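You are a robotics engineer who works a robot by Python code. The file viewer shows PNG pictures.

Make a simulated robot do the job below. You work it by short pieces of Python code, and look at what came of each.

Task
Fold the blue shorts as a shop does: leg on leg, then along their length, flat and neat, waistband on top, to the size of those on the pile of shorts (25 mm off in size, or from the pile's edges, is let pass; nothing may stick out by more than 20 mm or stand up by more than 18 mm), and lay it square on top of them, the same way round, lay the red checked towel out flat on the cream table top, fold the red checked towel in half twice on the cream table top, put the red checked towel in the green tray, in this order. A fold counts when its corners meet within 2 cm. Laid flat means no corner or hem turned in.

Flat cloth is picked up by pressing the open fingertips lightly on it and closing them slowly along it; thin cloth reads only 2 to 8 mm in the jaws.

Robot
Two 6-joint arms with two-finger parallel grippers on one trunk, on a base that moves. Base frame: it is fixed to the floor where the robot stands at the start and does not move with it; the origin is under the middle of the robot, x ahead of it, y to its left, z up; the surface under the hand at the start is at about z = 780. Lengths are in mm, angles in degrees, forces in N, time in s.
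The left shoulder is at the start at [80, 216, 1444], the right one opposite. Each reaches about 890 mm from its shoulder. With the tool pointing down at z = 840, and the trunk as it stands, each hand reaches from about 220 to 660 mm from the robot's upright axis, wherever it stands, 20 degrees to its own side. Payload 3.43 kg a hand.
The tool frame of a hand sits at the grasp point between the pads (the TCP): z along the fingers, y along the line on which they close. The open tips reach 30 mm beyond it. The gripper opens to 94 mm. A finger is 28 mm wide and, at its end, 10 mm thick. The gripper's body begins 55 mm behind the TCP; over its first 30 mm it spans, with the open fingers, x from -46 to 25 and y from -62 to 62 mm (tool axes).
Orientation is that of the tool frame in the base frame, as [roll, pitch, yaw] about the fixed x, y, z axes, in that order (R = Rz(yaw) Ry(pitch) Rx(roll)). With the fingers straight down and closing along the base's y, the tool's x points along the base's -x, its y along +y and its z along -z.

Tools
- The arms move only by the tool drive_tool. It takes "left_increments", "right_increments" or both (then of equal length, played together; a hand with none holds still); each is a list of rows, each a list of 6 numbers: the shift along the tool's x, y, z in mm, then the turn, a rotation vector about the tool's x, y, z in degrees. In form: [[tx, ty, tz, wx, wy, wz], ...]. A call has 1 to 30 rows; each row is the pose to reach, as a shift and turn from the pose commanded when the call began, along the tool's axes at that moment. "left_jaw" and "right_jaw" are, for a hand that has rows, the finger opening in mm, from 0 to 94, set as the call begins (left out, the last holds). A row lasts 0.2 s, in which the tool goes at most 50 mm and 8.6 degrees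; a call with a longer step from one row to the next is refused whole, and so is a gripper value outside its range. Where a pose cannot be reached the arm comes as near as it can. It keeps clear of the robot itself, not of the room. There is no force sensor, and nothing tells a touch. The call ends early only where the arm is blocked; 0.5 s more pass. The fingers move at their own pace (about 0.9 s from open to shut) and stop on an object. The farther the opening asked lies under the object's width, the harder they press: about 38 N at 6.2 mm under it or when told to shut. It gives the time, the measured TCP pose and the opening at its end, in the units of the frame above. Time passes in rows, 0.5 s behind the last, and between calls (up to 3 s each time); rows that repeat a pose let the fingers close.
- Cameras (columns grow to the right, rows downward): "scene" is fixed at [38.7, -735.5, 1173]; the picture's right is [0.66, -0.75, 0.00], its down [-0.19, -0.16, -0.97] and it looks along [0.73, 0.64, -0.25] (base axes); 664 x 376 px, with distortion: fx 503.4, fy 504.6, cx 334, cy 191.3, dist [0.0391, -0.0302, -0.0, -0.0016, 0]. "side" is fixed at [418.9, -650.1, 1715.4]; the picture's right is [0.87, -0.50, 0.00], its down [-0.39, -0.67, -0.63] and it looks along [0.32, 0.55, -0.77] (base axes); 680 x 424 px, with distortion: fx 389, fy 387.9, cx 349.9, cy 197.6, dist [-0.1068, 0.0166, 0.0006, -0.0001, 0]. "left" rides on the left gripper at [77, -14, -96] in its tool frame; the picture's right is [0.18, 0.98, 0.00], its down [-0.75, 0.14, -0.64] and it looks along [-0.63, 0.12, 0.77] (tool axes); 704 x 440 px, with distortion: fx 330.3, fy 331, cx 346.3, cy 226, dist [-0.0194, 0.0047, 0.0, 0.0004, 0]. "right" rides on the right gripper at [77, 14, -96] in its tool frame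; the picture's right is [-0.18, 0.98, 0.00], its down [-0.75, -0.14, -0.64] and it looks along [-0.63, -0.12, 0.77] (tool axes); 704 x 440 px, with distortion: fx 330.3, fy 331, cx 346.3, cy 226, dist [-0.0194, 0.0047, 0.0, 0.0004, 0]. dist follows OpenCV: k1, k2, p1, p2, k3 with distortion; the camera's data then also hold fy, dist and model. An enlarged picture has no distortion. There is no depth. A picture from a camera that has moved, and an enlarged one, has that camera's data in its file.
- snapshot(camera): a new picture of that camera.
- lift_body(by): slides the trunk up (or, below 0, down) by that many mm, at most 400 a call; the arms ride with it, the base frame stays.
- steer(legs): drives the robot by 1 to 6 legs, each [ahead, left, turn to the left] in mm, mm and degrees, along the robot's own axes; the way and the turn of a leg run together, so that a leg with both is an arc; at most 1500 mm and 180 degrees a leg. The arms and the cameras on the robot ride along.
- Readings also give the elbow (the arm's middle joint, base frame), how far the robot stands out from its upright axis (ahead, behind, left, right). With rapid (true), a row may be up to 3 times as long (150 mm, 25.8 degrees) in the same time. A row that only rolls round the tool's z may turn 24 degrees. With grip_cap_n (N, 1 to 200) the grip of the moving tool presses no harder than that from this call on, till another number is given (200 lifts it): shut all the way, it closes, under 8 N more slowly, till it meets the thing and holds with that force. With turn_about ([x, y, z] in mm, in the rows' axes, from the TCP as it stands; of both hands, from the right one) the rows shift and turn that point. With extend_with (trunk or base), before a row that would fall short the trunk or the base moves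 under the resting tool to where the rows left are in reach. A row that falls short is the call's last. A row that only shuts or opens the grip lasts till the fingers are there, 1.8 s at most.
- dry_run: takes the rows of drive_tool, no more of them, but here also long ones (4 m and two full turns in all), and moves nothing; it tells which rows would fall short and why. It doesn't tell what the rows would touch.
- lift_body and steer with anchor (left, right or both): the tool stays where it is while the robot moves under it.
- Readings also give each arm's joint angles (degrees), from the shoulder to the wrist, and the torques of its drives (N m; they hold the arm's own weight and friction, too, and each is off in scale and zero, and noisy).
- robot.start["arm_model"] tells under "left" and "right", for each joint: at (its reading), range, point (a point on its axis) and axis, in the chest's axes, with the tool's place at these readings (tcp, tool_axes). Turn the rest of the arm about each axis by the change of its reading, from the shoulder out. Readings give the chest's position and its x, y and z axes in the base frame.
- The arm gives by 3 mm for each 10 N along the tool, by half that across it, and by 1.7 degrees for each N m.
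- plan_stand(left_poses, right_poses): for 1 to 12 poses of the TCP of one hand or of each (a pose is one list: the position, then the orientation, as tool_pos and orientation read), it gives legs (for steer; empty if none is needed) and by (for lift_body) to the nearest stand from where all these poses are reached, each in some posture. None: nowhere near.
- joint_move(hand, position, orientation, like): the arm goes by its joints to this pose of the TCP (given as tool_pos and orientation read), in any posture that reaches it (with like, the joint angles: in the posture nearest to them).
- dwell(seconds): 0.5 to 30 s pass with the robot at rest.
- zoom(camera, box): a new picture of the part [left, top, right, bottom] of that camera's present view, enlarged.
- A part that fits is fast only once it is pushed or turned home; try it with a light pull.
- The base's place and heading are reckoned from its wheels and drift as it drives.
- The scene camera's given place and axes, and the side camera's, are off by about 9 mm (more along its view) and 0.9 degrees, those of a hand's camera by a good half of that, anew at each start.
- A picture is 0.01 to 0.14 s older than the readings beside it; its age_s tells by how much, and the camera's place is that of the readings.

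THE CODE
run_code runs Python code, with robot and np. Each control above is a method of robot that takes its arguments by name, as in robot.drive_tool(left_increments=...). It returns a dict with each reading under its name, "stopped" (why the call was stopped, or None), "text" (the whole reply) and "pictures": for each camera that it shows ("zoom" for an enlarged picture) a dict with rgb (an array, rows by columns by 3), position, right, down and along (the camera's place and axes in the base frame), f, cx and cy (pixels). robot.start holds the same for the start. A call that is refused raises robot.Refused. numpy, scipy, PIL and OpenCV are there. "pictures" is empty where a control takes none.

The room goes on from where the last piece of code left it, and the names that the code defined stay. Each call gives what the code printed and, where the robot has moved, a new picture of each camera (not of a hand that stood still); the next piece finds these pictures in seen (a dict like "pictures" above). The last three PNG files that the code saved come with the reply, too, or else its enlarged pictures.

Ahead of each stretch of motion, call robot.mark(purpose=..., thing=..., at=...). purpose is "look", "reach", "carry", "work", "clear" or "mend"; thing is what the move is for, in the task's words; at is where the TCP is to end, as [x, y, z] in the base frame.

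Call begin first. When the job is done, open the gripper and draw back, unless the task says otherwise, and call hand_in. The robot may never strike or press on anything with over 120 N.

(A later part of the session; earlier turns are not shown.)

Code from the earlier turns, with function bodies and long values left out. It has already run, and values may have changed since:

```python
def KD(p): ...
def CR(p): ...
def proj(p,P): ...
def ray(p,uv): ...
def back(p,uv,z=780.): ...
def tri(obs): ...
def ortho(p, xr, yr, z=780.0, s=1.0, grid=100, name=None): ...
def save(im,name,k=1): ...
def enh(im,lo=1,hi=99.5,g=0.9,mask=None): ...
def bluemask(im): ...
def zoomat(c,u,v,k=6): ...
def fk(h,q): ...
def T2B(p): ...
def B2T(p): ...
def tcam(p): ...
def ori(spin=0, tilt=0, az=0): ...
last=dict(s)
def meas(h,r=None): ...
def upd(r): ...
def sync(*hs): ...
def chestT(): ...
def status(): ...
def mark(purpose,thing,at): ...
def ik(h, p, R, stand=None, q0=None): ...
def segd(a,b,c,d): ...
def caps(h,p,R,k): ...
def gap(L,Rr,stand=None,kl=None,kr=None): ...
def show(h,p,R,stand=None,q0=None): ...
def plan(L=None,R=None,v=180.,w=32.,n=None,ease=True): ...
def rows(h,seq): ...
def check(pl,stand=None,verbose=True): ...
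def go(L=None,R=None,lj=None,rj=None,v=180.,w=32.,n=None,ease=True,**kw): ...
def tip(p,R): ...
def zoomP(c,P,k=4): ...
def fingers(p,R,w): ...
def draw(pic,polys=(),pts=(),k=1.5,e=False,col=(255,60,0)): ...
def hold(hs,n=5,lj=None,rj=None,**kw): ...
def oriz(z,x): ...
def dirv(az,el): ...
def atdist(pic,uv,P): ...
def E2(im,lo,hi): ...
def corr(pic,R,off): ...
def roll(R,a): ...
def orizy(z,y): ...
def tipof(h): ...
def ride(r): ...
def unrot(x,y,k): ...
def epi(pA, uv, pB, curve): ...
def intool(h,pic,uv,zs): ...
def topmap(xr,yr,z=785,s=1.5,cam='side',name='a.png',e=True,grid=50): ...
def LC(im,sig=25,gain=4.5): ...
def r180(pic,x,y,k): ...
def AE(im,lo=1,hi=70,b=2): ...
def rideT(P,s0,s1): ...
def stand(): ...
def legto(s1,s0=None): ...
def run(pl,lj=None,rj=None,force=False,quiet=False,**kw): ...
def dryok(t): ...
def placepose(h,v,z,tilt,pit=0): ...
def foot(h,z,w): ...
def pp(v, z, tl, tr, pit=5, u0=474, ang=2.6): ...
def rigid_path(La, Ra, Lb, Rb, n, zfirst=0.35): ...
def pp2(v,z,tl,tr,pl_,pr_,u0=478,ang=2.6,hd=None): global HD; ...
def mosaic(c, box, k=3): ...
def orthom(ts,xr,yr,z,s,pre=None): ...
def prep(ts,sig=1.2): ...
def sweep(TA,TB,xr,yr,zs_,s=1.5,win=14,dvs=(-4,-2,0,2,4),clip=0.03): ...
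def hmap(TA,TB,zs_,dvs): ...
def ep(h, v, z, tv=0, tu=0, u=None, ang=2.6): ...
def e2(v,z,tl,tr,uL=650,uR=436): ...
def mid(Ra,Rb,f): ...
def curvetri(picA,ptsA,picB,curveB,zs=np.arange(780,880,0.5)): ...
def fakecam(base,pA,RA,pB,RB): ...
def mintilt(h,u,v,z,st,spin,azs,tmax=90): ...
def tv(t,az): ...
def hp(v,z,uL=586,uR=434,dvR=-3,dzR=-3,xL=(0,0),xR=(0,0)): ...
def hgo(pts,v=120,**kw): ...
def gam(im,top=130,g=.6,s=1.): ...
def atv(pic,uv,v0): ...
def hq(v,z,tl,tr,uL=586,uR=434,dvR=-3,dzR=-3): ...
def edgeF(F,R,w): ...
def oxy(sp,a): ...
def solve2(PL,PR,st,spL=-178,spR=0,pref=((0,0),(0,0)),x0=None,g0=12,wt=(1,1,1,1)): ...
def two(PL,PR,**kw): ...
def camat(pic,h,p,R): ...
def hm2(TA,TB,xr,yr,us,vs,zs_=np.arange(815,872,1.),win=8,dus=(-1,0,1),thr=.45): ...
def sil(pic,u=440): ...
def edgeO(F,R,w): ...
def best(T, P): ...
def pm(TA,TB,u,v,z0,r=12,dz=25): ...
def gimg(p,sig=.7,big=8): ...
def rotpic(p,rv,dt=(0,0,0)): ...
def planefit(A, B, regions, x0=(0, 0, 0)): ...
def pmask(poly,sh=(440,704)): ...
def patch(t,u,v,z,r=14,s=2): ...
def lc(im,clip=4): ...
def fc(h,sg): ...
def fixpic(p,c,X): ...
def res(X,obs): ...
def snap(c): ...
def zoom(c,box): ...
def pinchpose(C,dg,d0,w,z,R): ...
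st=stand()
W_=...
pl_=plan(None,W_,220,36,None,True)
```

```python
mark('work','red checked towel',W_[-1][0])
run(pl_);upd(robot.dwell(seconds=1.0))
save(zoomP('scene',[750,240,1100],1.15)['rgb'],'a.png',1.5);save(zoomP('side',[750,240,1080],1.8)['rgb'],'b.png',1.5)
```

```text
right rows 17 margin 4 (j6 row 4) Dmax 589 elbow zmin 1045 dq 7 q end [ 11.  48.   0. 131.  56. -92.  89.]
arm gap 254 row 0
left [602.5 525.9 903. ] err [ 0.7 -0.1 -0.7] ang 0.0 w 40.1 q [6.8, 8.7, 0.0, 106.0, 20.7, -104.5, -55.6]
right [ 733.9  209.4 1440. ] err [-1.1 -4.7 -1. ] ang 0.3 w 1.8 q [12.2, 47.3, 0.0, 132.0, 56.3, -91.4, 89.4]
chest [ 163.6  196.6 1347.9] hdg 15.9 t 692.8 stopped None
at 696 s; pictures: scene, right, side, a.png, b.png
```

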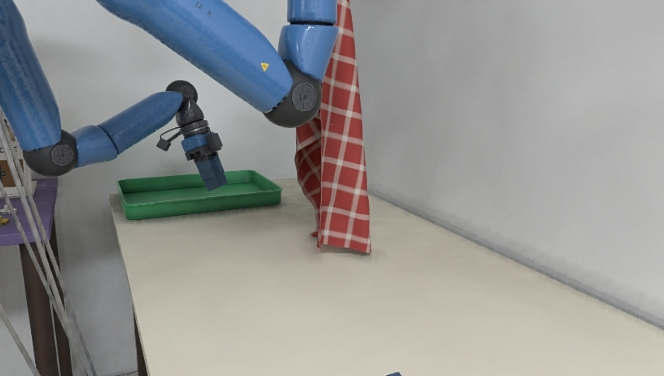

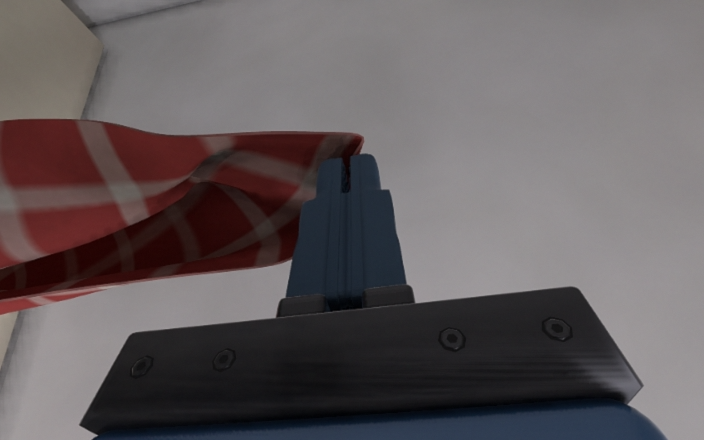

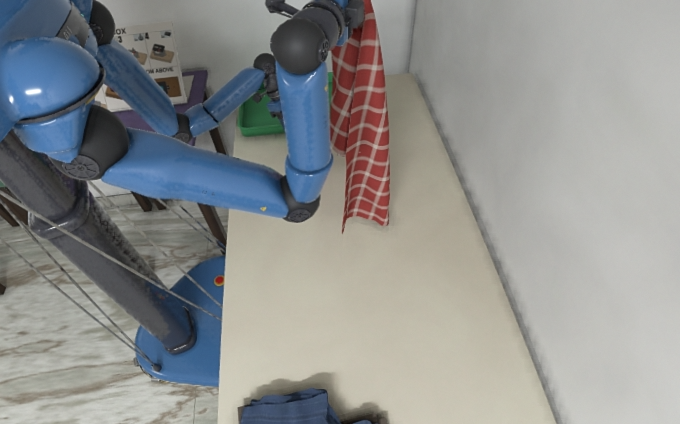

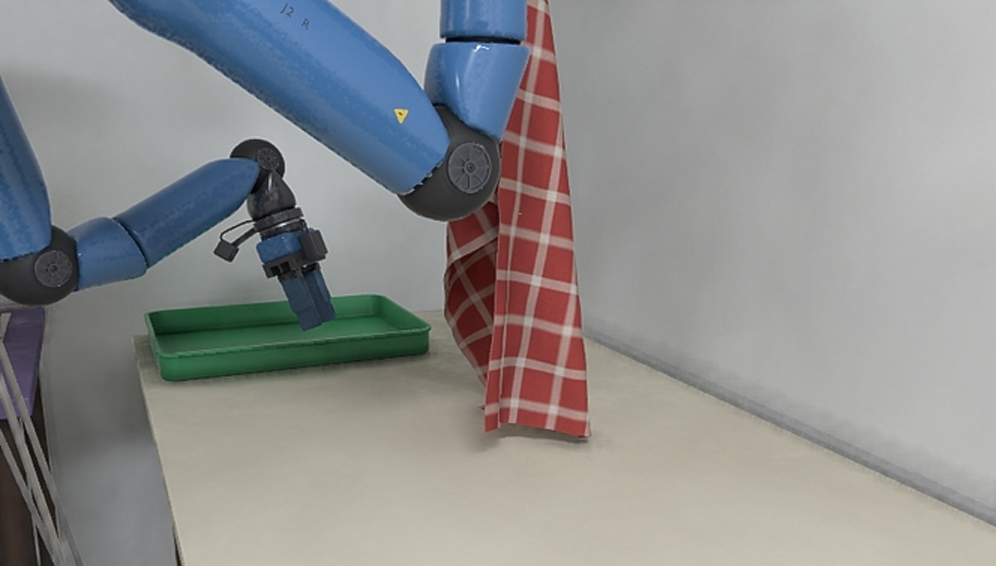

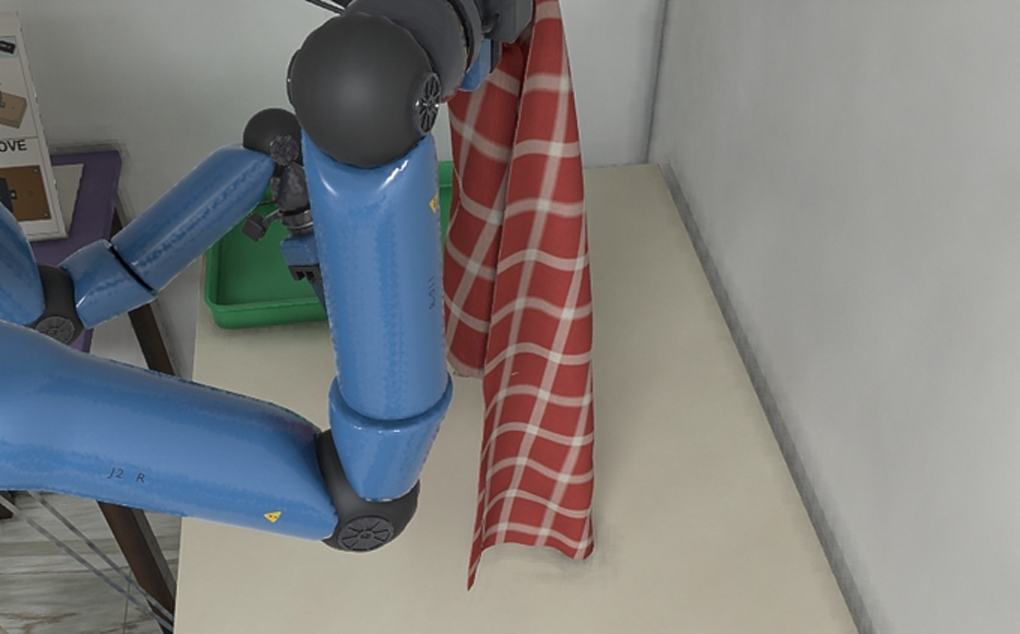

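```python
a=zoomP('scene',[750,240,880],3);b=zoomP('side',[750,240,900],3)
save(a['rgb'],'a.png',1.5);save(b['rgb'],'b.png',1.5);save(snap('left')['rgb'],'c.png',1.3)
A0=zoomP('scene',[750,240,1100],1.15);B0=zoomP('side',[750,240,1080],1.8)
print(tri([(A0,(486/1.5,432/1.5)),(B0,(470/1.5,588/1.5))]),tri([(A0,(590/1.5,436/1.5)),(B0,(592/1.5,556/1.5))]),tipof('right'))
```

```text
(array([685.4, 121.5, 836. ]), [5.4, 5.4]) (array([837.5, 163.4, 793.6]), [2.4, 2.4]) [ 750.  240. 1440.]
at 700 s; pictures: a.png, b.png, c.png
```

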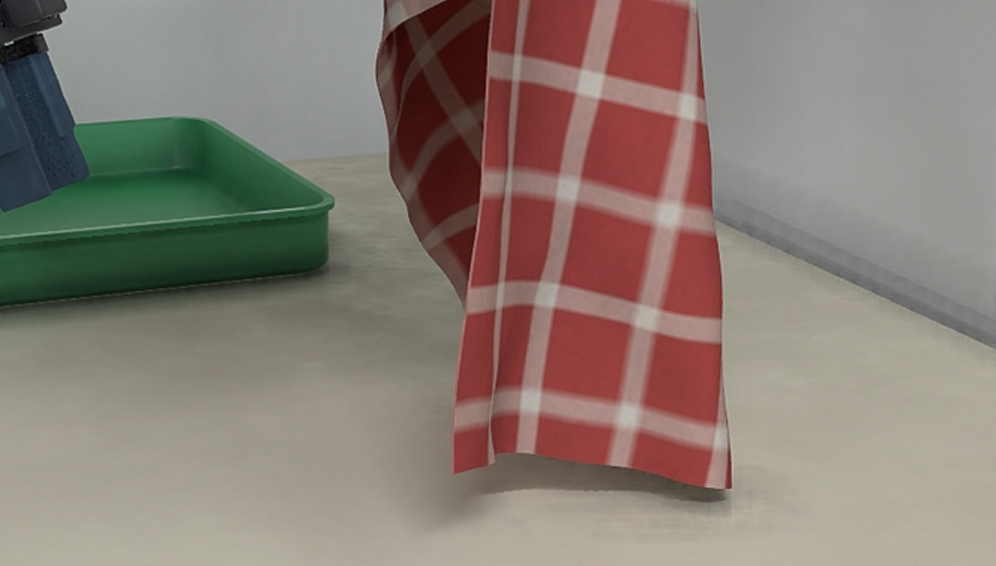

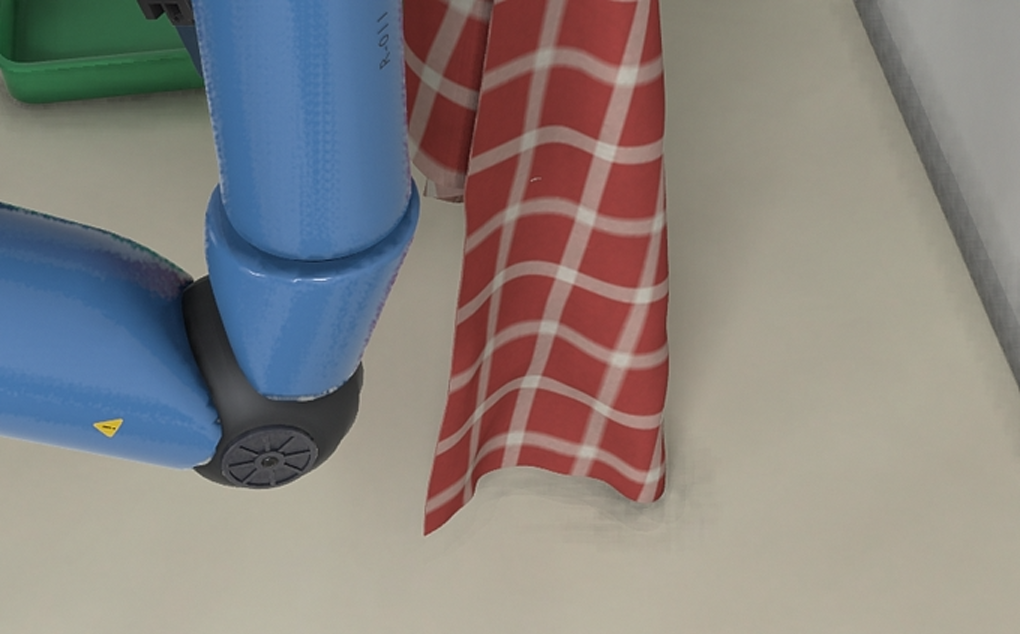

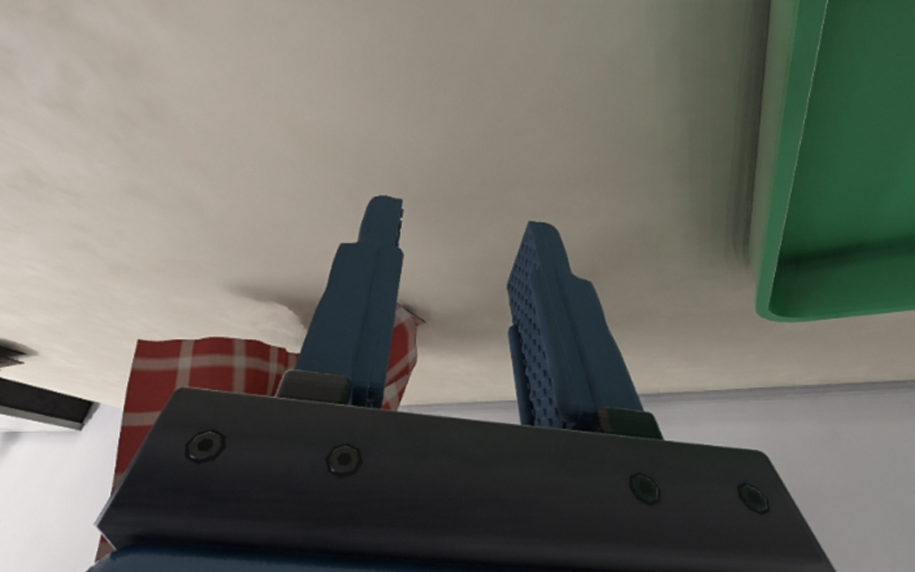

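```python
pl=snap('left')
print(tri([(a,(455/1.5,473/1.5)),(b,(425/1.5,535/1.5)),(pl,(137/1.3,340/1.3))]),tri([(a,(495/1.5,462/1.5)),(b,(472/1.5,500/1.5))]),tri([(a,(535/1.5,452/1.5)),(b,(512/1.5,466/1.5))]))
st=(163.5,196.6,1440,15.9)
for az,P in[(30,(790,290,1532)),(25,(800,300,1532)),(20,(810,300,1532))]:
    kr=show('right',*tip(P,ori(az-90,88,az)),st)
    d=np.radians(az-60);o=np.array([-60,-118]);o=np.array([[np.cos(d),-np.sin(d)],[np.sin(d),np.cos(d)]])@o
    C=np.array([P[0]+o[0],P[1]+o[1],925]);print(C)
    for al in(0,10,20):
        L=tip(C,ori(al,65,al));kl=show('left',*L,st);print(gap(L,tip(P,ori(az-90,88,az)),kl=kl,kr=kr))
```

```text
(array([676.2, 131.4, 836.8]), [1.6, 0.4, 1.5]) (array([709.5, 161.1, 824.8]), [1.0, 1.0]) (array([741.7, 188.3, 815.8]), [0.7, 0.7])
right [ 764.  275. 1533.] q [-13.  48.   0. 132.   1. -92.  90.] margin 15(j4) D 345 elbow z 1223 OK
[679.  217.8 925. ]
left [652. 218. 938.] q [-52.   0.   0.  87. -54. -41.  64.] margin 55(j1) D 545 elbow z 1078 OK
109.11008960348559
left [652. 213. 938.] q [-56.   4.   0.  82. -61. -53.  75.] margin 51(j1) D 562 elbow z 1082 OK
100.3231690274446
left [653. 209. 938.] q [-59.   9.   0.  75. -65. -64.  83.] margin 48(j1) D 584 elbow z 1089 OK
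95.29919102372443
right [ 773.  287. 1533.] q [-17.  48.   0. 130.  -8. -89.  90.] margin 17(j4) D 359 elbow z 1225 OK
[683.2 237.8 925. ]
left [656. 238. 938.] q [-49.  -1.   0.  88. -52. -39.  60.] margin 58(j1) D 540 elbow z 1077 OK
106.34102442964527
left [656. 233. 938.] q [-53.   3.   0.  84. -60. -51.  73.] margin 54(j1) D 556 elbow z 1080 OK
97.37511832087583
left [658. 228. 938.] q [-57.   8.   0.  78. -64. -62.  81.] margin 50(j1) D 576 elbow z 1086 OK
92.63750527168489
right [ 782.  290. 1533.] q [-20.  48.   0. 127. -16. -88.  91.] margin 20(j4) D 371 elbow z 1227 OK
[688.2 248.2 925. ]
left [661. 248. 938.] q [-47.  -1.   0.  89. -51. -37.  59.] margin 58(j4) D 540 elbow z 1077 OK
104.75655586995893
left [661. 243. 938.] q [-52.   2.   0.  84. -59. -49.  71.] margin 55(j1) D 555 elbow z 1080 OK
95.94207491898277
left [663. 239. 938.] q [-55.   7.   0.  78. -64. -60.  80.] margin 52(j1) D 574 elbow z 1085 OK
91.7185794765571
at 700 s; pictures: none, as the robot has not moved
```

```python
mark('reach','red checked towel',tip([590,285,930],ori(0,68,0))[0])
ride(robot.lift_body(by=92));sync()
RR=ori(-70,88,20);RL=ori(0,68,0)
go(R=[tip([810,310,1532],RR)],L=[tip([580,400,965],ori(-20,45,-10)),tip([590,285,930],RL)],lj=56,v=130,w=25)
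upd(robot.dwell(seconds=1.5))
a=zoomP('scene',[720,290,950],2.5);b=zoomP('side',[720,290,950],3);pl=snap('left')
save(a['rgb'],'a.png',1.5);save(b['rgb'],'b.png',1.5);save(pl['rgb'],'c.png',1.3)
```

```text
Traceback (most recent call last):
  File "code347", line 4, in <module>
    go(R=[tip([810,310,1532],RR)],L=[tip([580,400,965],ori(-20,45,-10)),tip([590,285,930],RL)],lj=56,v=130,w=25)
    ~~^^^^^^^^^^^^^^^^^^^^^^^^^^^^^^^^^^^^^^^^^^^^^^^^^^^^^^^^^^^^^^^^^^^^^^^^^^^^^^^^^^^^^^^^^^^^^^^^^^^^^^^^^^
  File "code10", line 106, in go
    return run(plan(L,R,v,w,n,ease),lj,rj,**kw)
               ~~~~^^^^^^^^^^^^^^^^
  File "code10", line 57, in plan
    m=len(next(iter(W.values())));assert all(len(x)==m for x in W.values())
                                         ~~~^^^^^^^^^^^^^^^^^^^^^^^^^^^^^^^
AssertionError
at 701 s; pictures: scene, right, left, side
```

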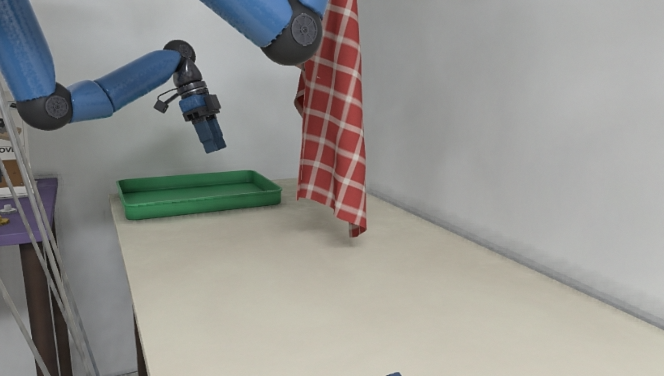

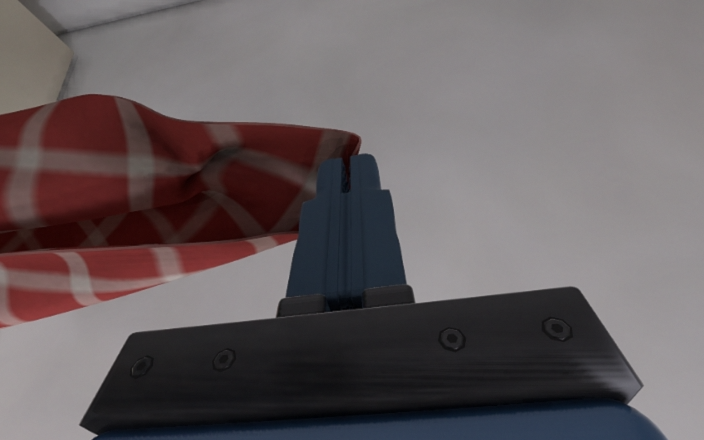

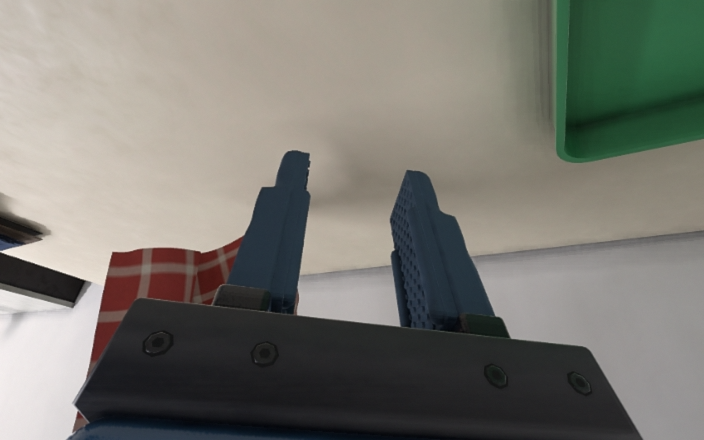

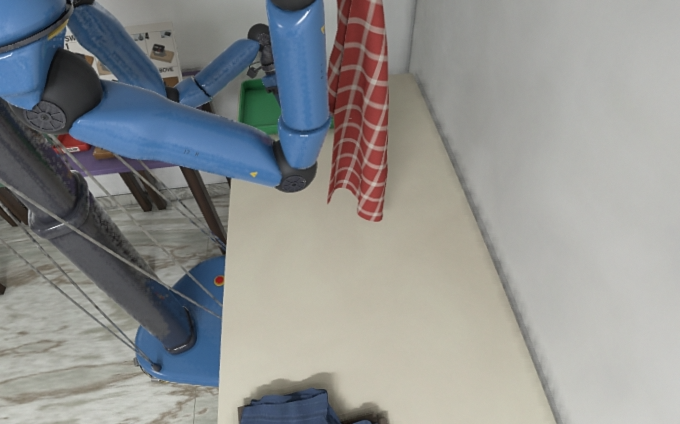

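```python
a=zoomP('scene',[720,200,950],2.5);b=zoomP('side',[720,200,950],3);pl=snap('left')
save(a['rgb'],'a.png',1.5);save(b['rgb'],'b.png',1.5)
pc=snap('scene');ps=snap('side')
print(tri([(pc,(297,199)),(ps,(328,204)),(pl,(112,252))]),tri([(pc,(353,237)),(ps,(381,221))]))
```

```text
(array([666.5, 164.5, 926.5]), [1.3, 1.1, 0.7]) (array([803.2, 164.5, 827.2]), [11.7, 11.7])
at 708 s; pictures: a.png, b.png
```

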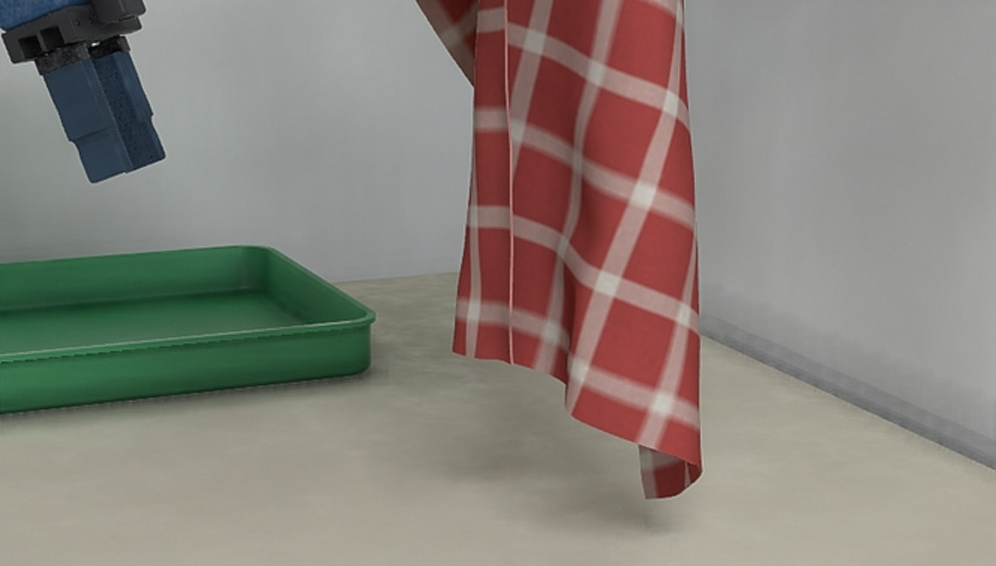

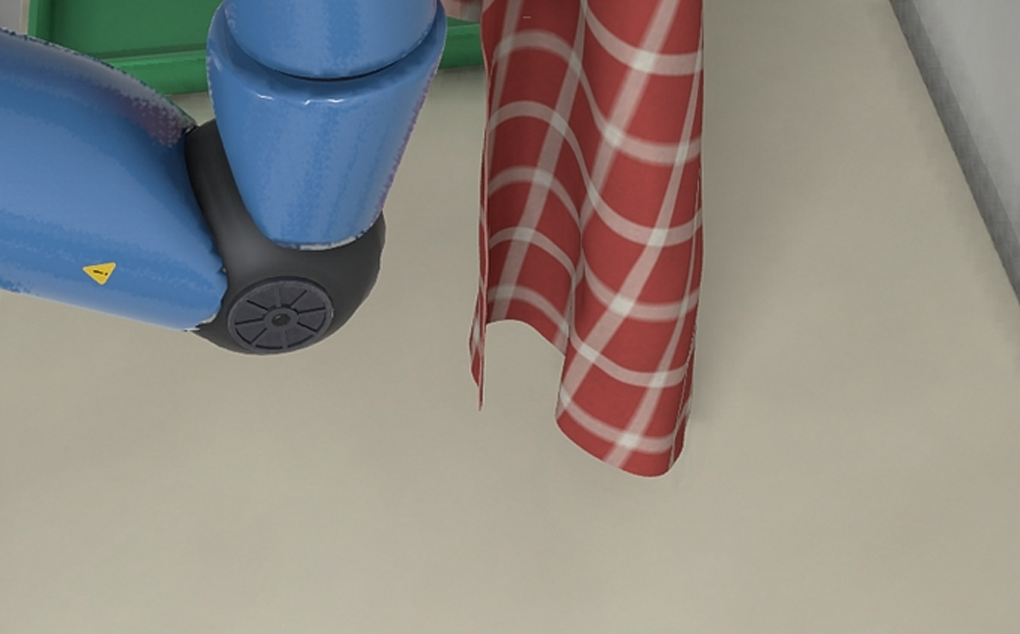

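```python
for x,y in[((512,363),(481,410)),((453,351),(471,365)),((572,414),(557,420)),((700,475),(665,476))]:
    print(tri([(a,np.array(x)/1.5),(b,np.array(y)/1.5)]))
z_=zoom('left',[60,200,300,350]);save(z_['rgb'],'c.png',1.3)
C=tri([(a,np.array((512,363))/1.5),(b,np.array((481,410))/1.5)])[0];print(proj(pl,C))
a2=zoomP('scene',[720,200,950],2.5);print(np.abs(a2['rgb'].astype(int)-a['rgb']).mean())
```

```text
(array([698.8, 153.5, 923.2]), [5.9, 5.9])
(array([693.6, 198.2, 917. ]), [0.7, 0.7])
(array([745.1, 169.8, 884.8]), [3.4, 3.4])
(array([808.4, 141.8, 850. ]), [3.4, 3.4])
[134.3 260.8]
2.9786666560139765
at 710 s; pictures: c.png
```

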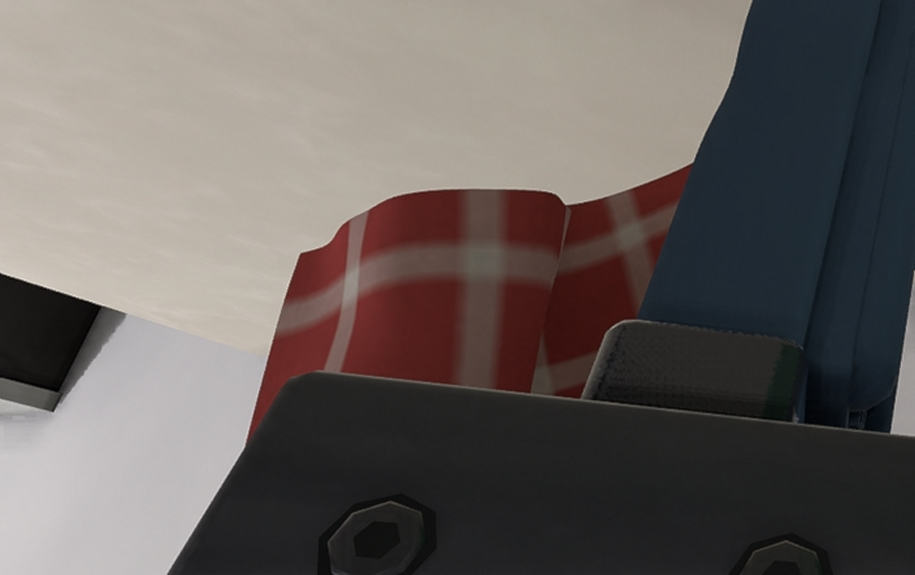

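```python
RR=ori(-90,88,0);RL=ori(0,62,0)
WR=[tip([785,280,1532],ori(-60,88,30)),tip([815,310,1525],RR),tip([820,312,1475],RR)]
WL=[tip([590,450,965],ori(-28,35,-20)),tip([575,360,930],ori(-10,55,-5)),tip([580,315,890],RL)]
go(R=WR,L=WL,lj=56,v=110,w=22)
upd(robot.dwell(seconds=2))
a=zoomP('scene',[740,290,930],2.5);b=zoomP('side',[740,290,930],3);pl=snap('left')
save(a['rgb'],'a.png',1.5);save(b['rgb'],'b.png',1.5);save(pl['rgb'],'c.png',1.3)
```

```text
left rows 18 margin 12 (j6 row 0) Dmax 491 elbow zmin 1075 dq 18 q end [-46. -20.   0. 101. -52. -34.  62.]
right rows 18 margin 11 (j4 row 4) Dmax 421 elbow zmin 1197 dq 8 q end [-31.  43.   0. 118. -48. -78. 105.]
arm gap 134 row 17
left [554.7 316.  904.6] err [1.2 1.  0.5] ang 0.3 w 56.1 q [-45.8, -19.8, 0.0, 100.9, -52.2, -33.9, 61.7]
right [ 790.9  312.5 1476.3] err [0.9 0.5 0.3] ang 0.4 w 1.8 q [-30.6, 42.9, 0.0, 117.6, -47.5, -79.0, 104.3]
chest [ 164.5  196.5 1438.9] hdg 15.9 t 714.0 stopped None
at 717 s; pictures: scene, right, left, side, a.png, b.png, c.png
```

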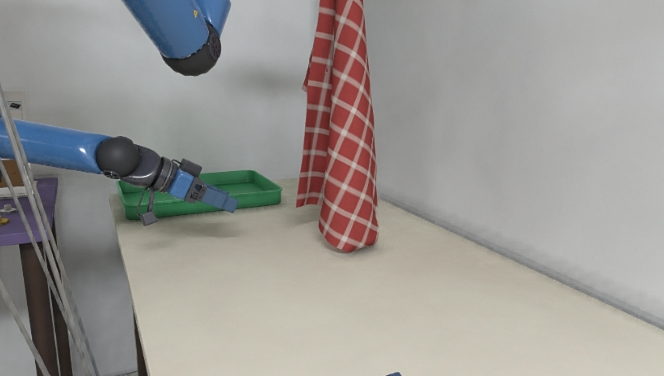

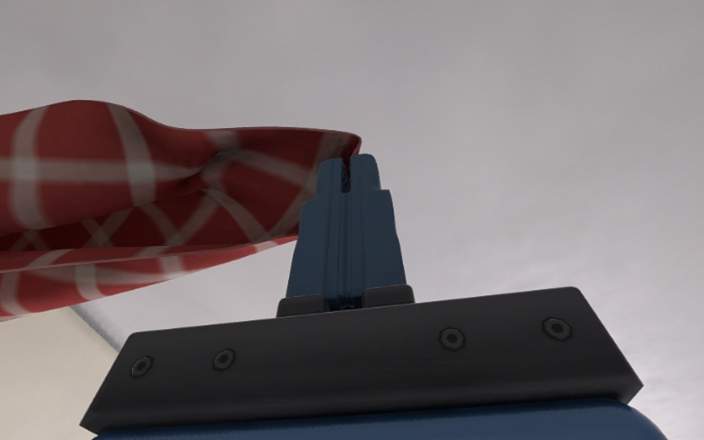

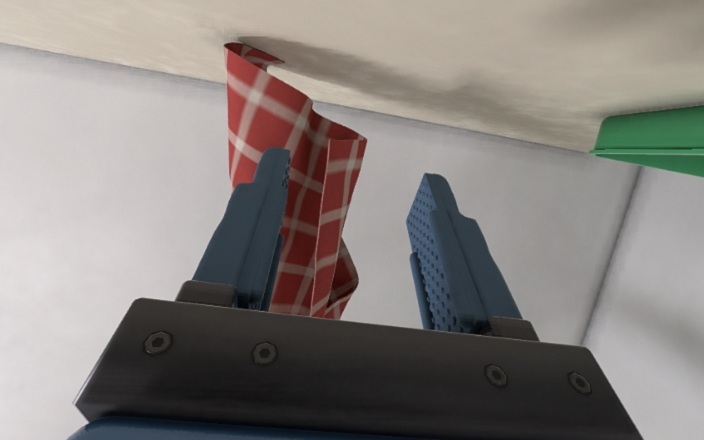

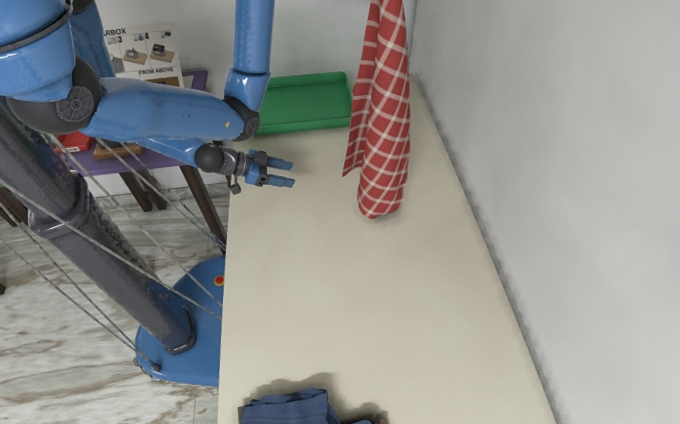

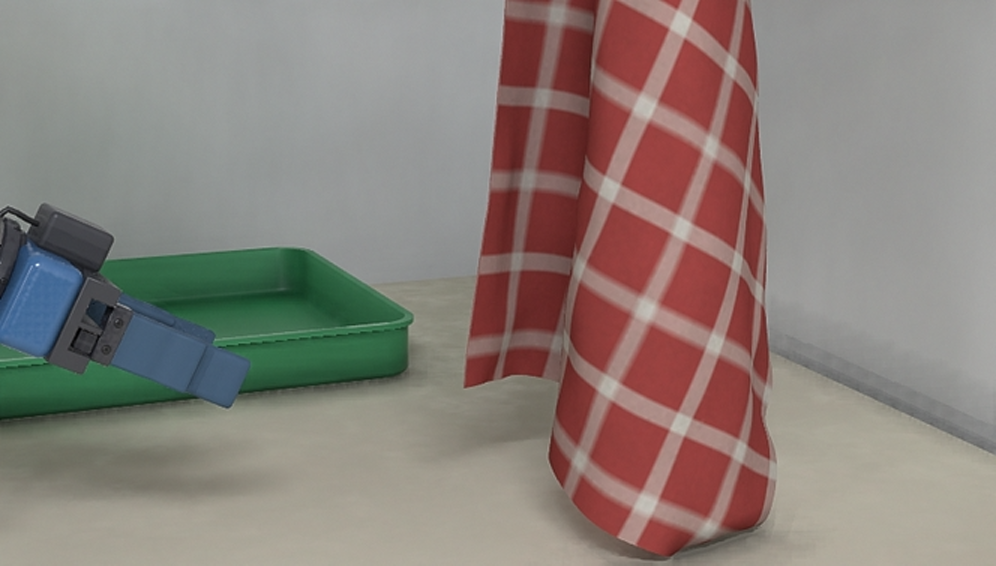

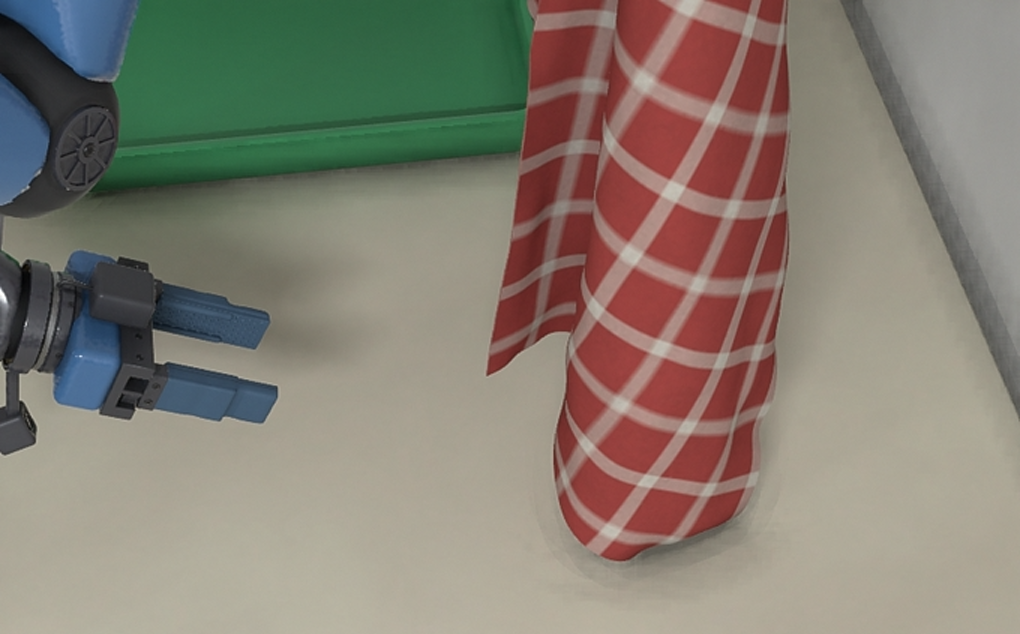

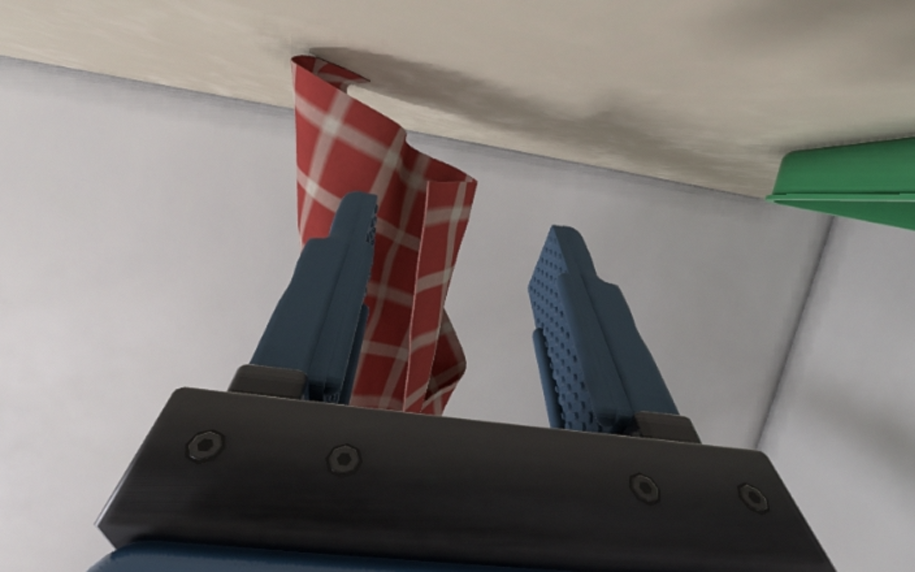

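```python
print(tri([(a,np.array((464,387))/1.5),(b,np.array((486,376))/1.5),(pl,np.array((427,181))/1.3)]))
print(tri([(a,np.array((502,377))/1.5),(b,np.array((533,342))/1.5)]))
print(tri([(a,np.array((467,347))/1.5),(b,np.array((490,349))/1.5)]))
a2=zoomP('scene',[740,290,930],2.5);b2=zoomP('side',[740,290,930],3);pl2=snap('left')
save(np.hstack([a['rgb'][100:330,260:480],a2['rgb'][100:330,260:480],b['rgb'][100:330,260:480],b2['rgb'][100:330,260:480]]),'a.png',1.5)
print(last['time'])
```

```text
(array([725.6, 307. , 866.4]), [0.4, 1.6, 1.8])
(array([763. , 334.8, 861. ]), [0.7, 0.7])
(array([728.2, 306.7, 890.3]), [0.3, 0.3])
716.2
at 717 s; pictures: a.png
```

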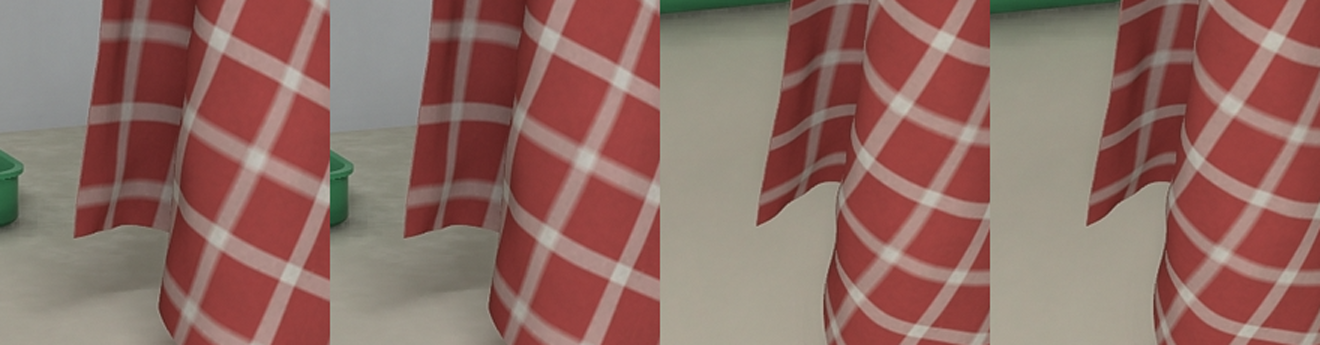

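```python
RL=ori(22,76,22);d=RL[:,2];G=np.array([726,307,866.])+np.array([np.cos(np.radians(30)),np.sin(np.radians(30)),0])*20+[0,0,8]
WL=[tip(G-75*d,ori(17,73,17)),tip(G-30*d,RL),tip(G,RL)]
mark('reach','red checked towel',WL[-1][0])
go(L=WL,lj=40,v=110)
save(zoom('left',[200,60,520,260])['rgb'],'a.png',1.3);save(zoomP('scene',G,6)['rgb'],'b.png',1.3)
```

```text
left rows 9 margin 49 (j4 row 8) Dmax 647 elbow zmin 1075 dq 8 q end [-45.  15.   0.  51. -93. -49. 111.]
arm gap 100 row 8
left [716.4 306.1 883.3] err [ 0.1 -0.   2. ] ang 0.4 w 40.1 q [-44.8, 14.5, 0.0, 50.9, -93.0, -48.7, 111.1]
right [ 791.2  312.3 1476. ] err [ 1.2  0.3 -0. ] ang 0.5 w 1.8 q [-30.6, 42.9, 0.0, 117.6, -47.4, -79.0, 104.3]
chest [ 164.6  196.4 1438.9] hdg 15.9 t 718.8 stopped None
at 719 s; pictures: scene, left, side, a.png, b.png
```

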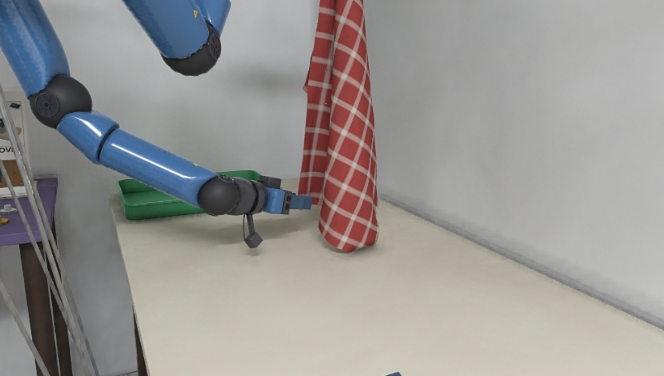

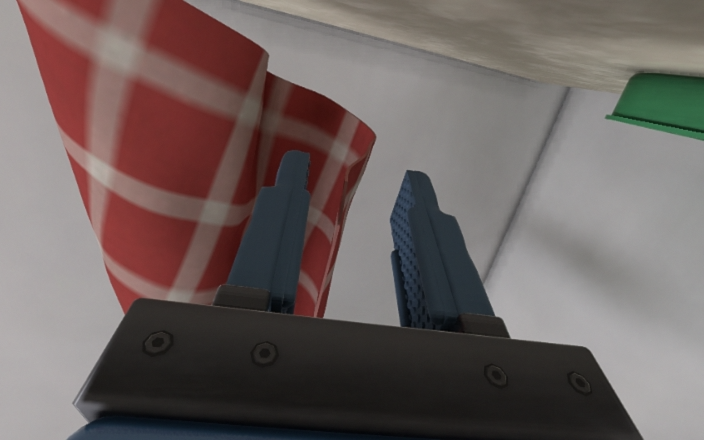

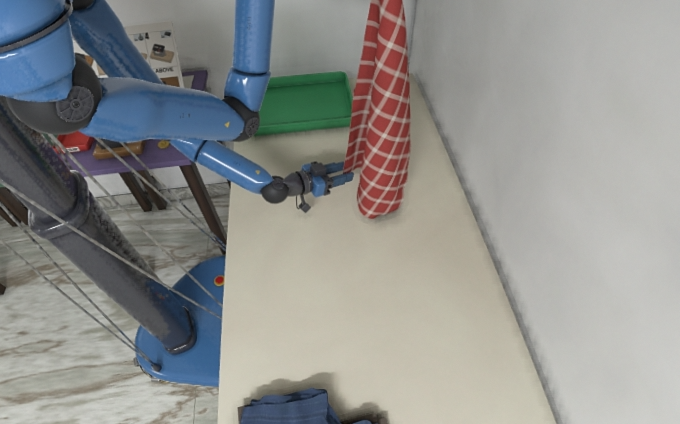

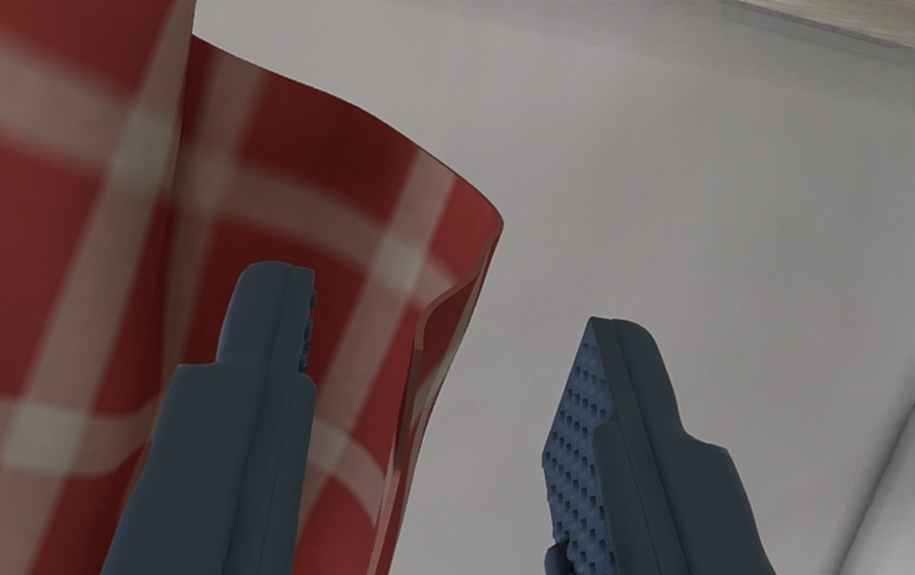

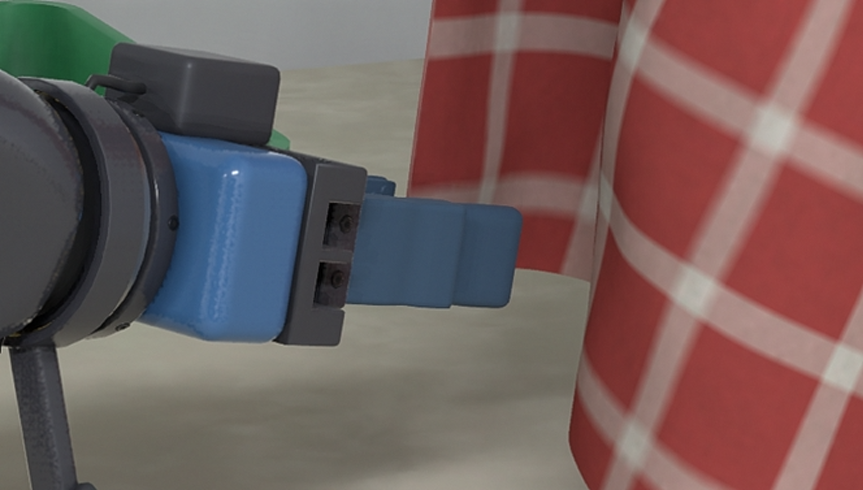

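```python
hold(['left'],4,lj=0);status()
save(zoom('left',[200,60,520,260])['rgb'],'a.png',1.0)
st=(0,225,1440,0)
for u,z,tl in[(830,1270,80),(850,1200,72),(750,1080,60),(620,930,50),(500,820,45),(430,790,45)]:
    show('left',*tip([u,570,z],ori(-90,tl,-10)),st,[0,20,0,90,10,-80,-90]);show('right',*tip([u,-30,z],ori(90,tl,10)),st,[0,20,0,90,10,-80,-90])
```

```text
left [716.5 306.  882.9] err [ 0.1 -0.1  1.6] ang 0.5 w 1.9 q [-44.8, 14.5, 0.0, 50.8, -93.0, -48.7, 111.1]
right [ 791.3  312.3 1476. ] err [ 1.3  0.3 -0. ] ang 0.4 w 1.8 q [-30.6, 42.9, 0.0, 117.6, -47.4, -79.0, 104.3]
chest [ 164.6  196.4 1438.9] hdg 15.9 t 720.5 stopped None
left [ 801.  575. 1275.] q [  18.   39.    0.   81.   38.  -49. -113.] margin 59(j7) D 564 elbow z 1182 OK
right [ 801.  -35. 1275.] q [   9.   36.    0.   87.   26.  -47. -102.] margin 60(j4) D 544 elbow z 1168 OK
left [ 822.  575. 1209.] q [  17.   41.    0.   70.   36.  -47. -115.] margin 57(j7) D 599 elbow z 1191 OK
right [ 822.  -35. 1209.] q [   8.   38.    0.   76.   24.  -46. -103.] margin 69(j7) D 581 elbow z 1176 OK
left [ 724.  575. 1095.] q [  19.   25.    0.   84.   30.  -57. -113.] margin 58(j6) D 554 elbow z 1127 OK
right [ 724.  -35. 1095.] q [   9.   21.    0.   90.   20.  -55. -102.] margin 57(j4) D 534 elbow z 1116 OK
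left [597. 574. 949.] q [  24.    6.    0.   90.   31.  -56. -122.] margin 50(j7) D 535 elbow z 1084 OK
right [597. -34. 949.] q [  11.    2.    0.   95.   21.  -51. -107.] margin 52(j4) D 516 elbow z 1079 OK
left [479. 574. 841.] q [  32.   -7.    0.   87.   38.  -50. -138.] margin 34(j7) D 545 elbow z 1076 OK
right [479. -34. 841.] q [  15.  -12.    0.   92.   27.  -41. -119.] margin 53(j7) D 526 elbow z 1078 OK
left [409. 574. 811.] q [  40.  -14.    0.   88.   44.  -51. -152.] margin 20(j7) D 542 elbow z 1079 OK
right [409. -34. 811.] q [  20.  -21.    0.   93.   36.  -37. -132.] margin 40(j7) D 523 elbow z 1088 OK
at 721 s; pictures: scene, left, side, a.png
```

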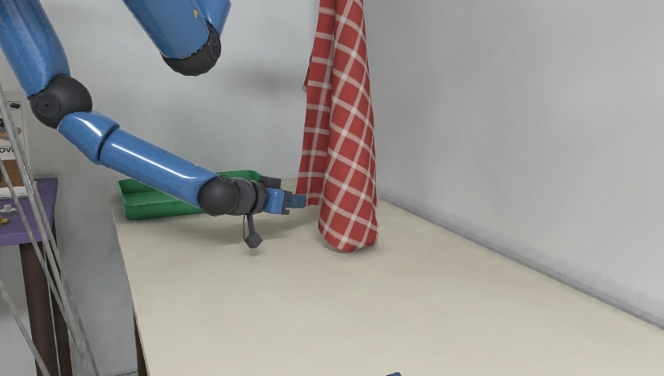

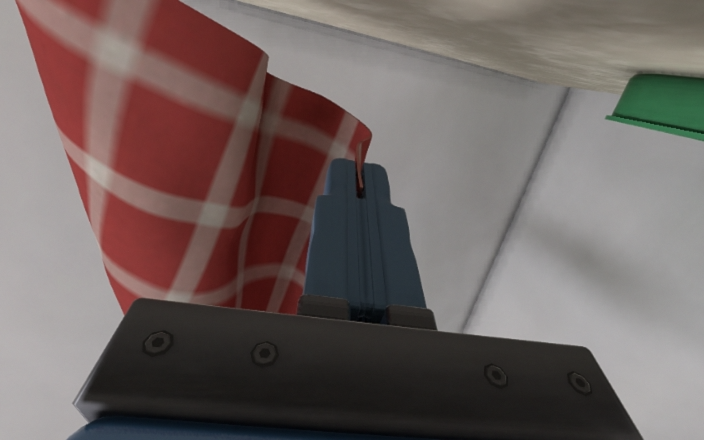

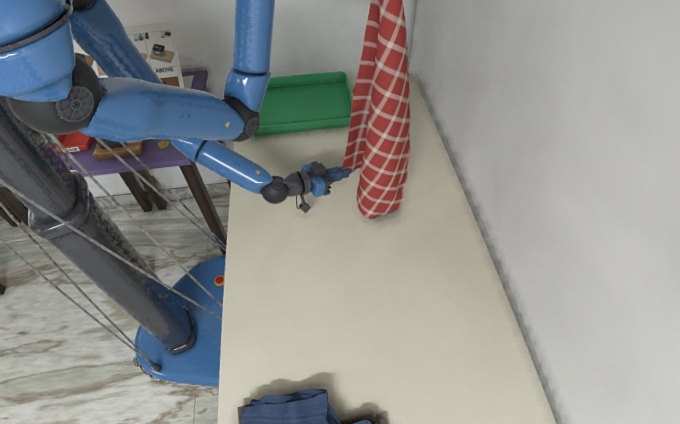

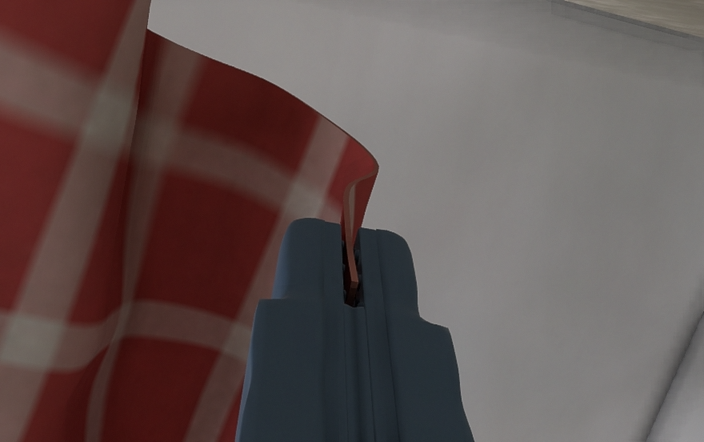

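```python
mark('work','red checked towel',tip([840,560,1290],ori(-90,75,-10))[0])
leg=legto((0,225,1439,0));print(leg)
ride(robot.steer(legs=[leg]));sync();print(tipof('left'),tipof('right'),stand())
WL=[tip([660,330,965],ori(-18,70,5)),tip([760,480,1130],ori(-58,72,-5)),tip([840,560,1290],ori(-90,75,-10))]
WR=[tip([720,90,1455],ori(-48,85,-8)),tip([800,10,1385],ori(22,82,4)),tip([840,-25,1290],ori(90,75,10))]
pl_=plan(WL,WR,220,40,None,True);print(check(pl_),[round(np.linalg.norm((a[0]+30*a[1][:,2])-(b[0]+30*b[1][:,2]))) for a,b in zip(pl_['left'],pl_['right'])])
```

```text
[-159.6, 51.2, -15.9]
[589.2 183.9 874.8] [ 661.2  159.3 1477.8] (np.float64(-1.1941415606942907), np.float64(226.65695230001884), np.float64(1439.1), np.float64(0.036864694578678484))
left rows 23 margin 52 (j4 row 12) Dmax 637 elbow zmin 1081 dq 17 q end [  16.   44.    0.   81.   31.  -55. -106.]
right rows 23 margin 29 (j4 row 2) Dmax 550 elbow zmin 1188 dq 10 q end [  8.  41.   0.  86.  22. -54. -98.]
arm gap 109 row 0
True [602, 592, 581, 571, 562, 554, 548, 541, 536, 533, 531, 532, 533, 536, 538, 542, 548, 554, 562, 569, 577, 582, 585]
at 723 s; pictures: scene, right, left, side
```

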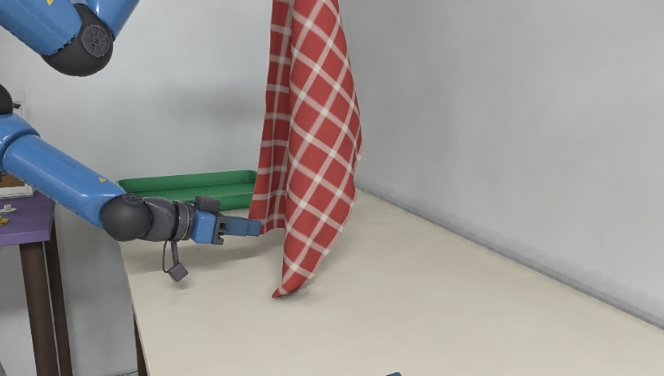

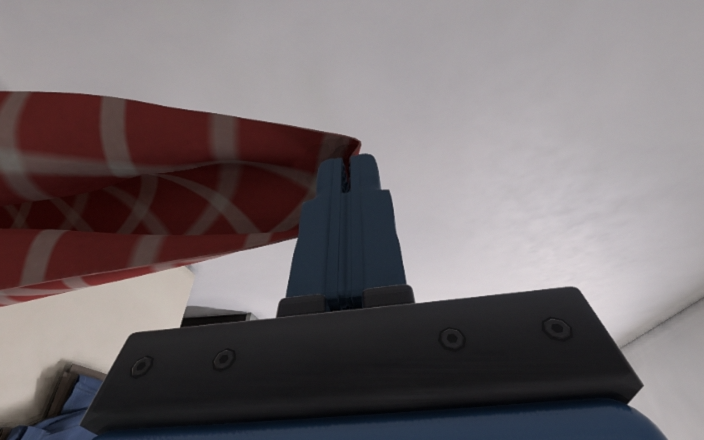

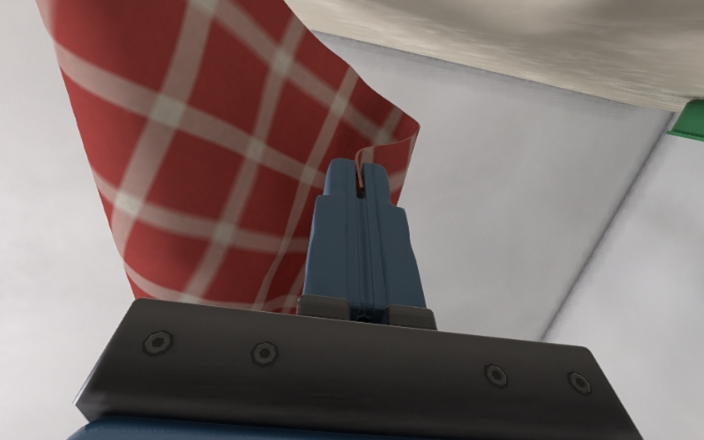

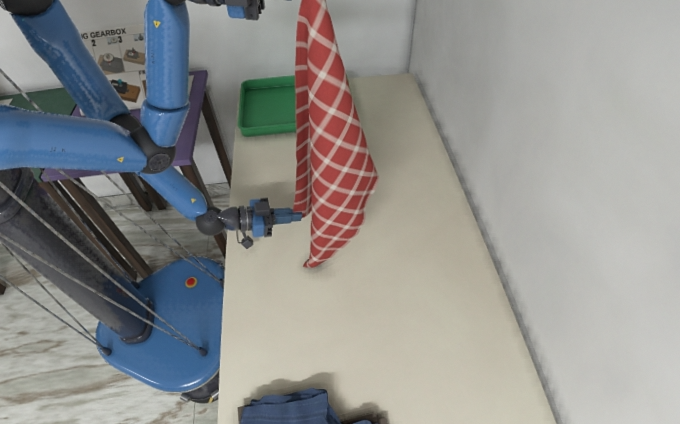

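```python
run(pl_,quiet=True);upd(robot.dwell(seconds=1));status()
save(zoom('right',[230,80,470,230])['rgb'],'a.png',1.0);save(zoom('left',[230,80,470,230])['rgb'],'b.png',1.0)
```

```text
left [ 814.7  546.5 1296.5] err [  3.2 -18.5  -1.3] ang 2.1 w 1.9 q [15.1, 43.7, 0.0, 80.6, 32.3, -55.8, -107.1]
right [ 814.7  -12.2 1297.2] err [ 3.2 17.8 -0.6] ang 2.8 w 1.9 q [7.0, 41.3, 0.0, 84.9, 23.3, -54.1, -96.9]
chest [   0.2  225.9 1438.6] hdg 0.0 t 733.0 stopped None
at 733 s; pictures: scene, right, left, side, a.png, b.png
```

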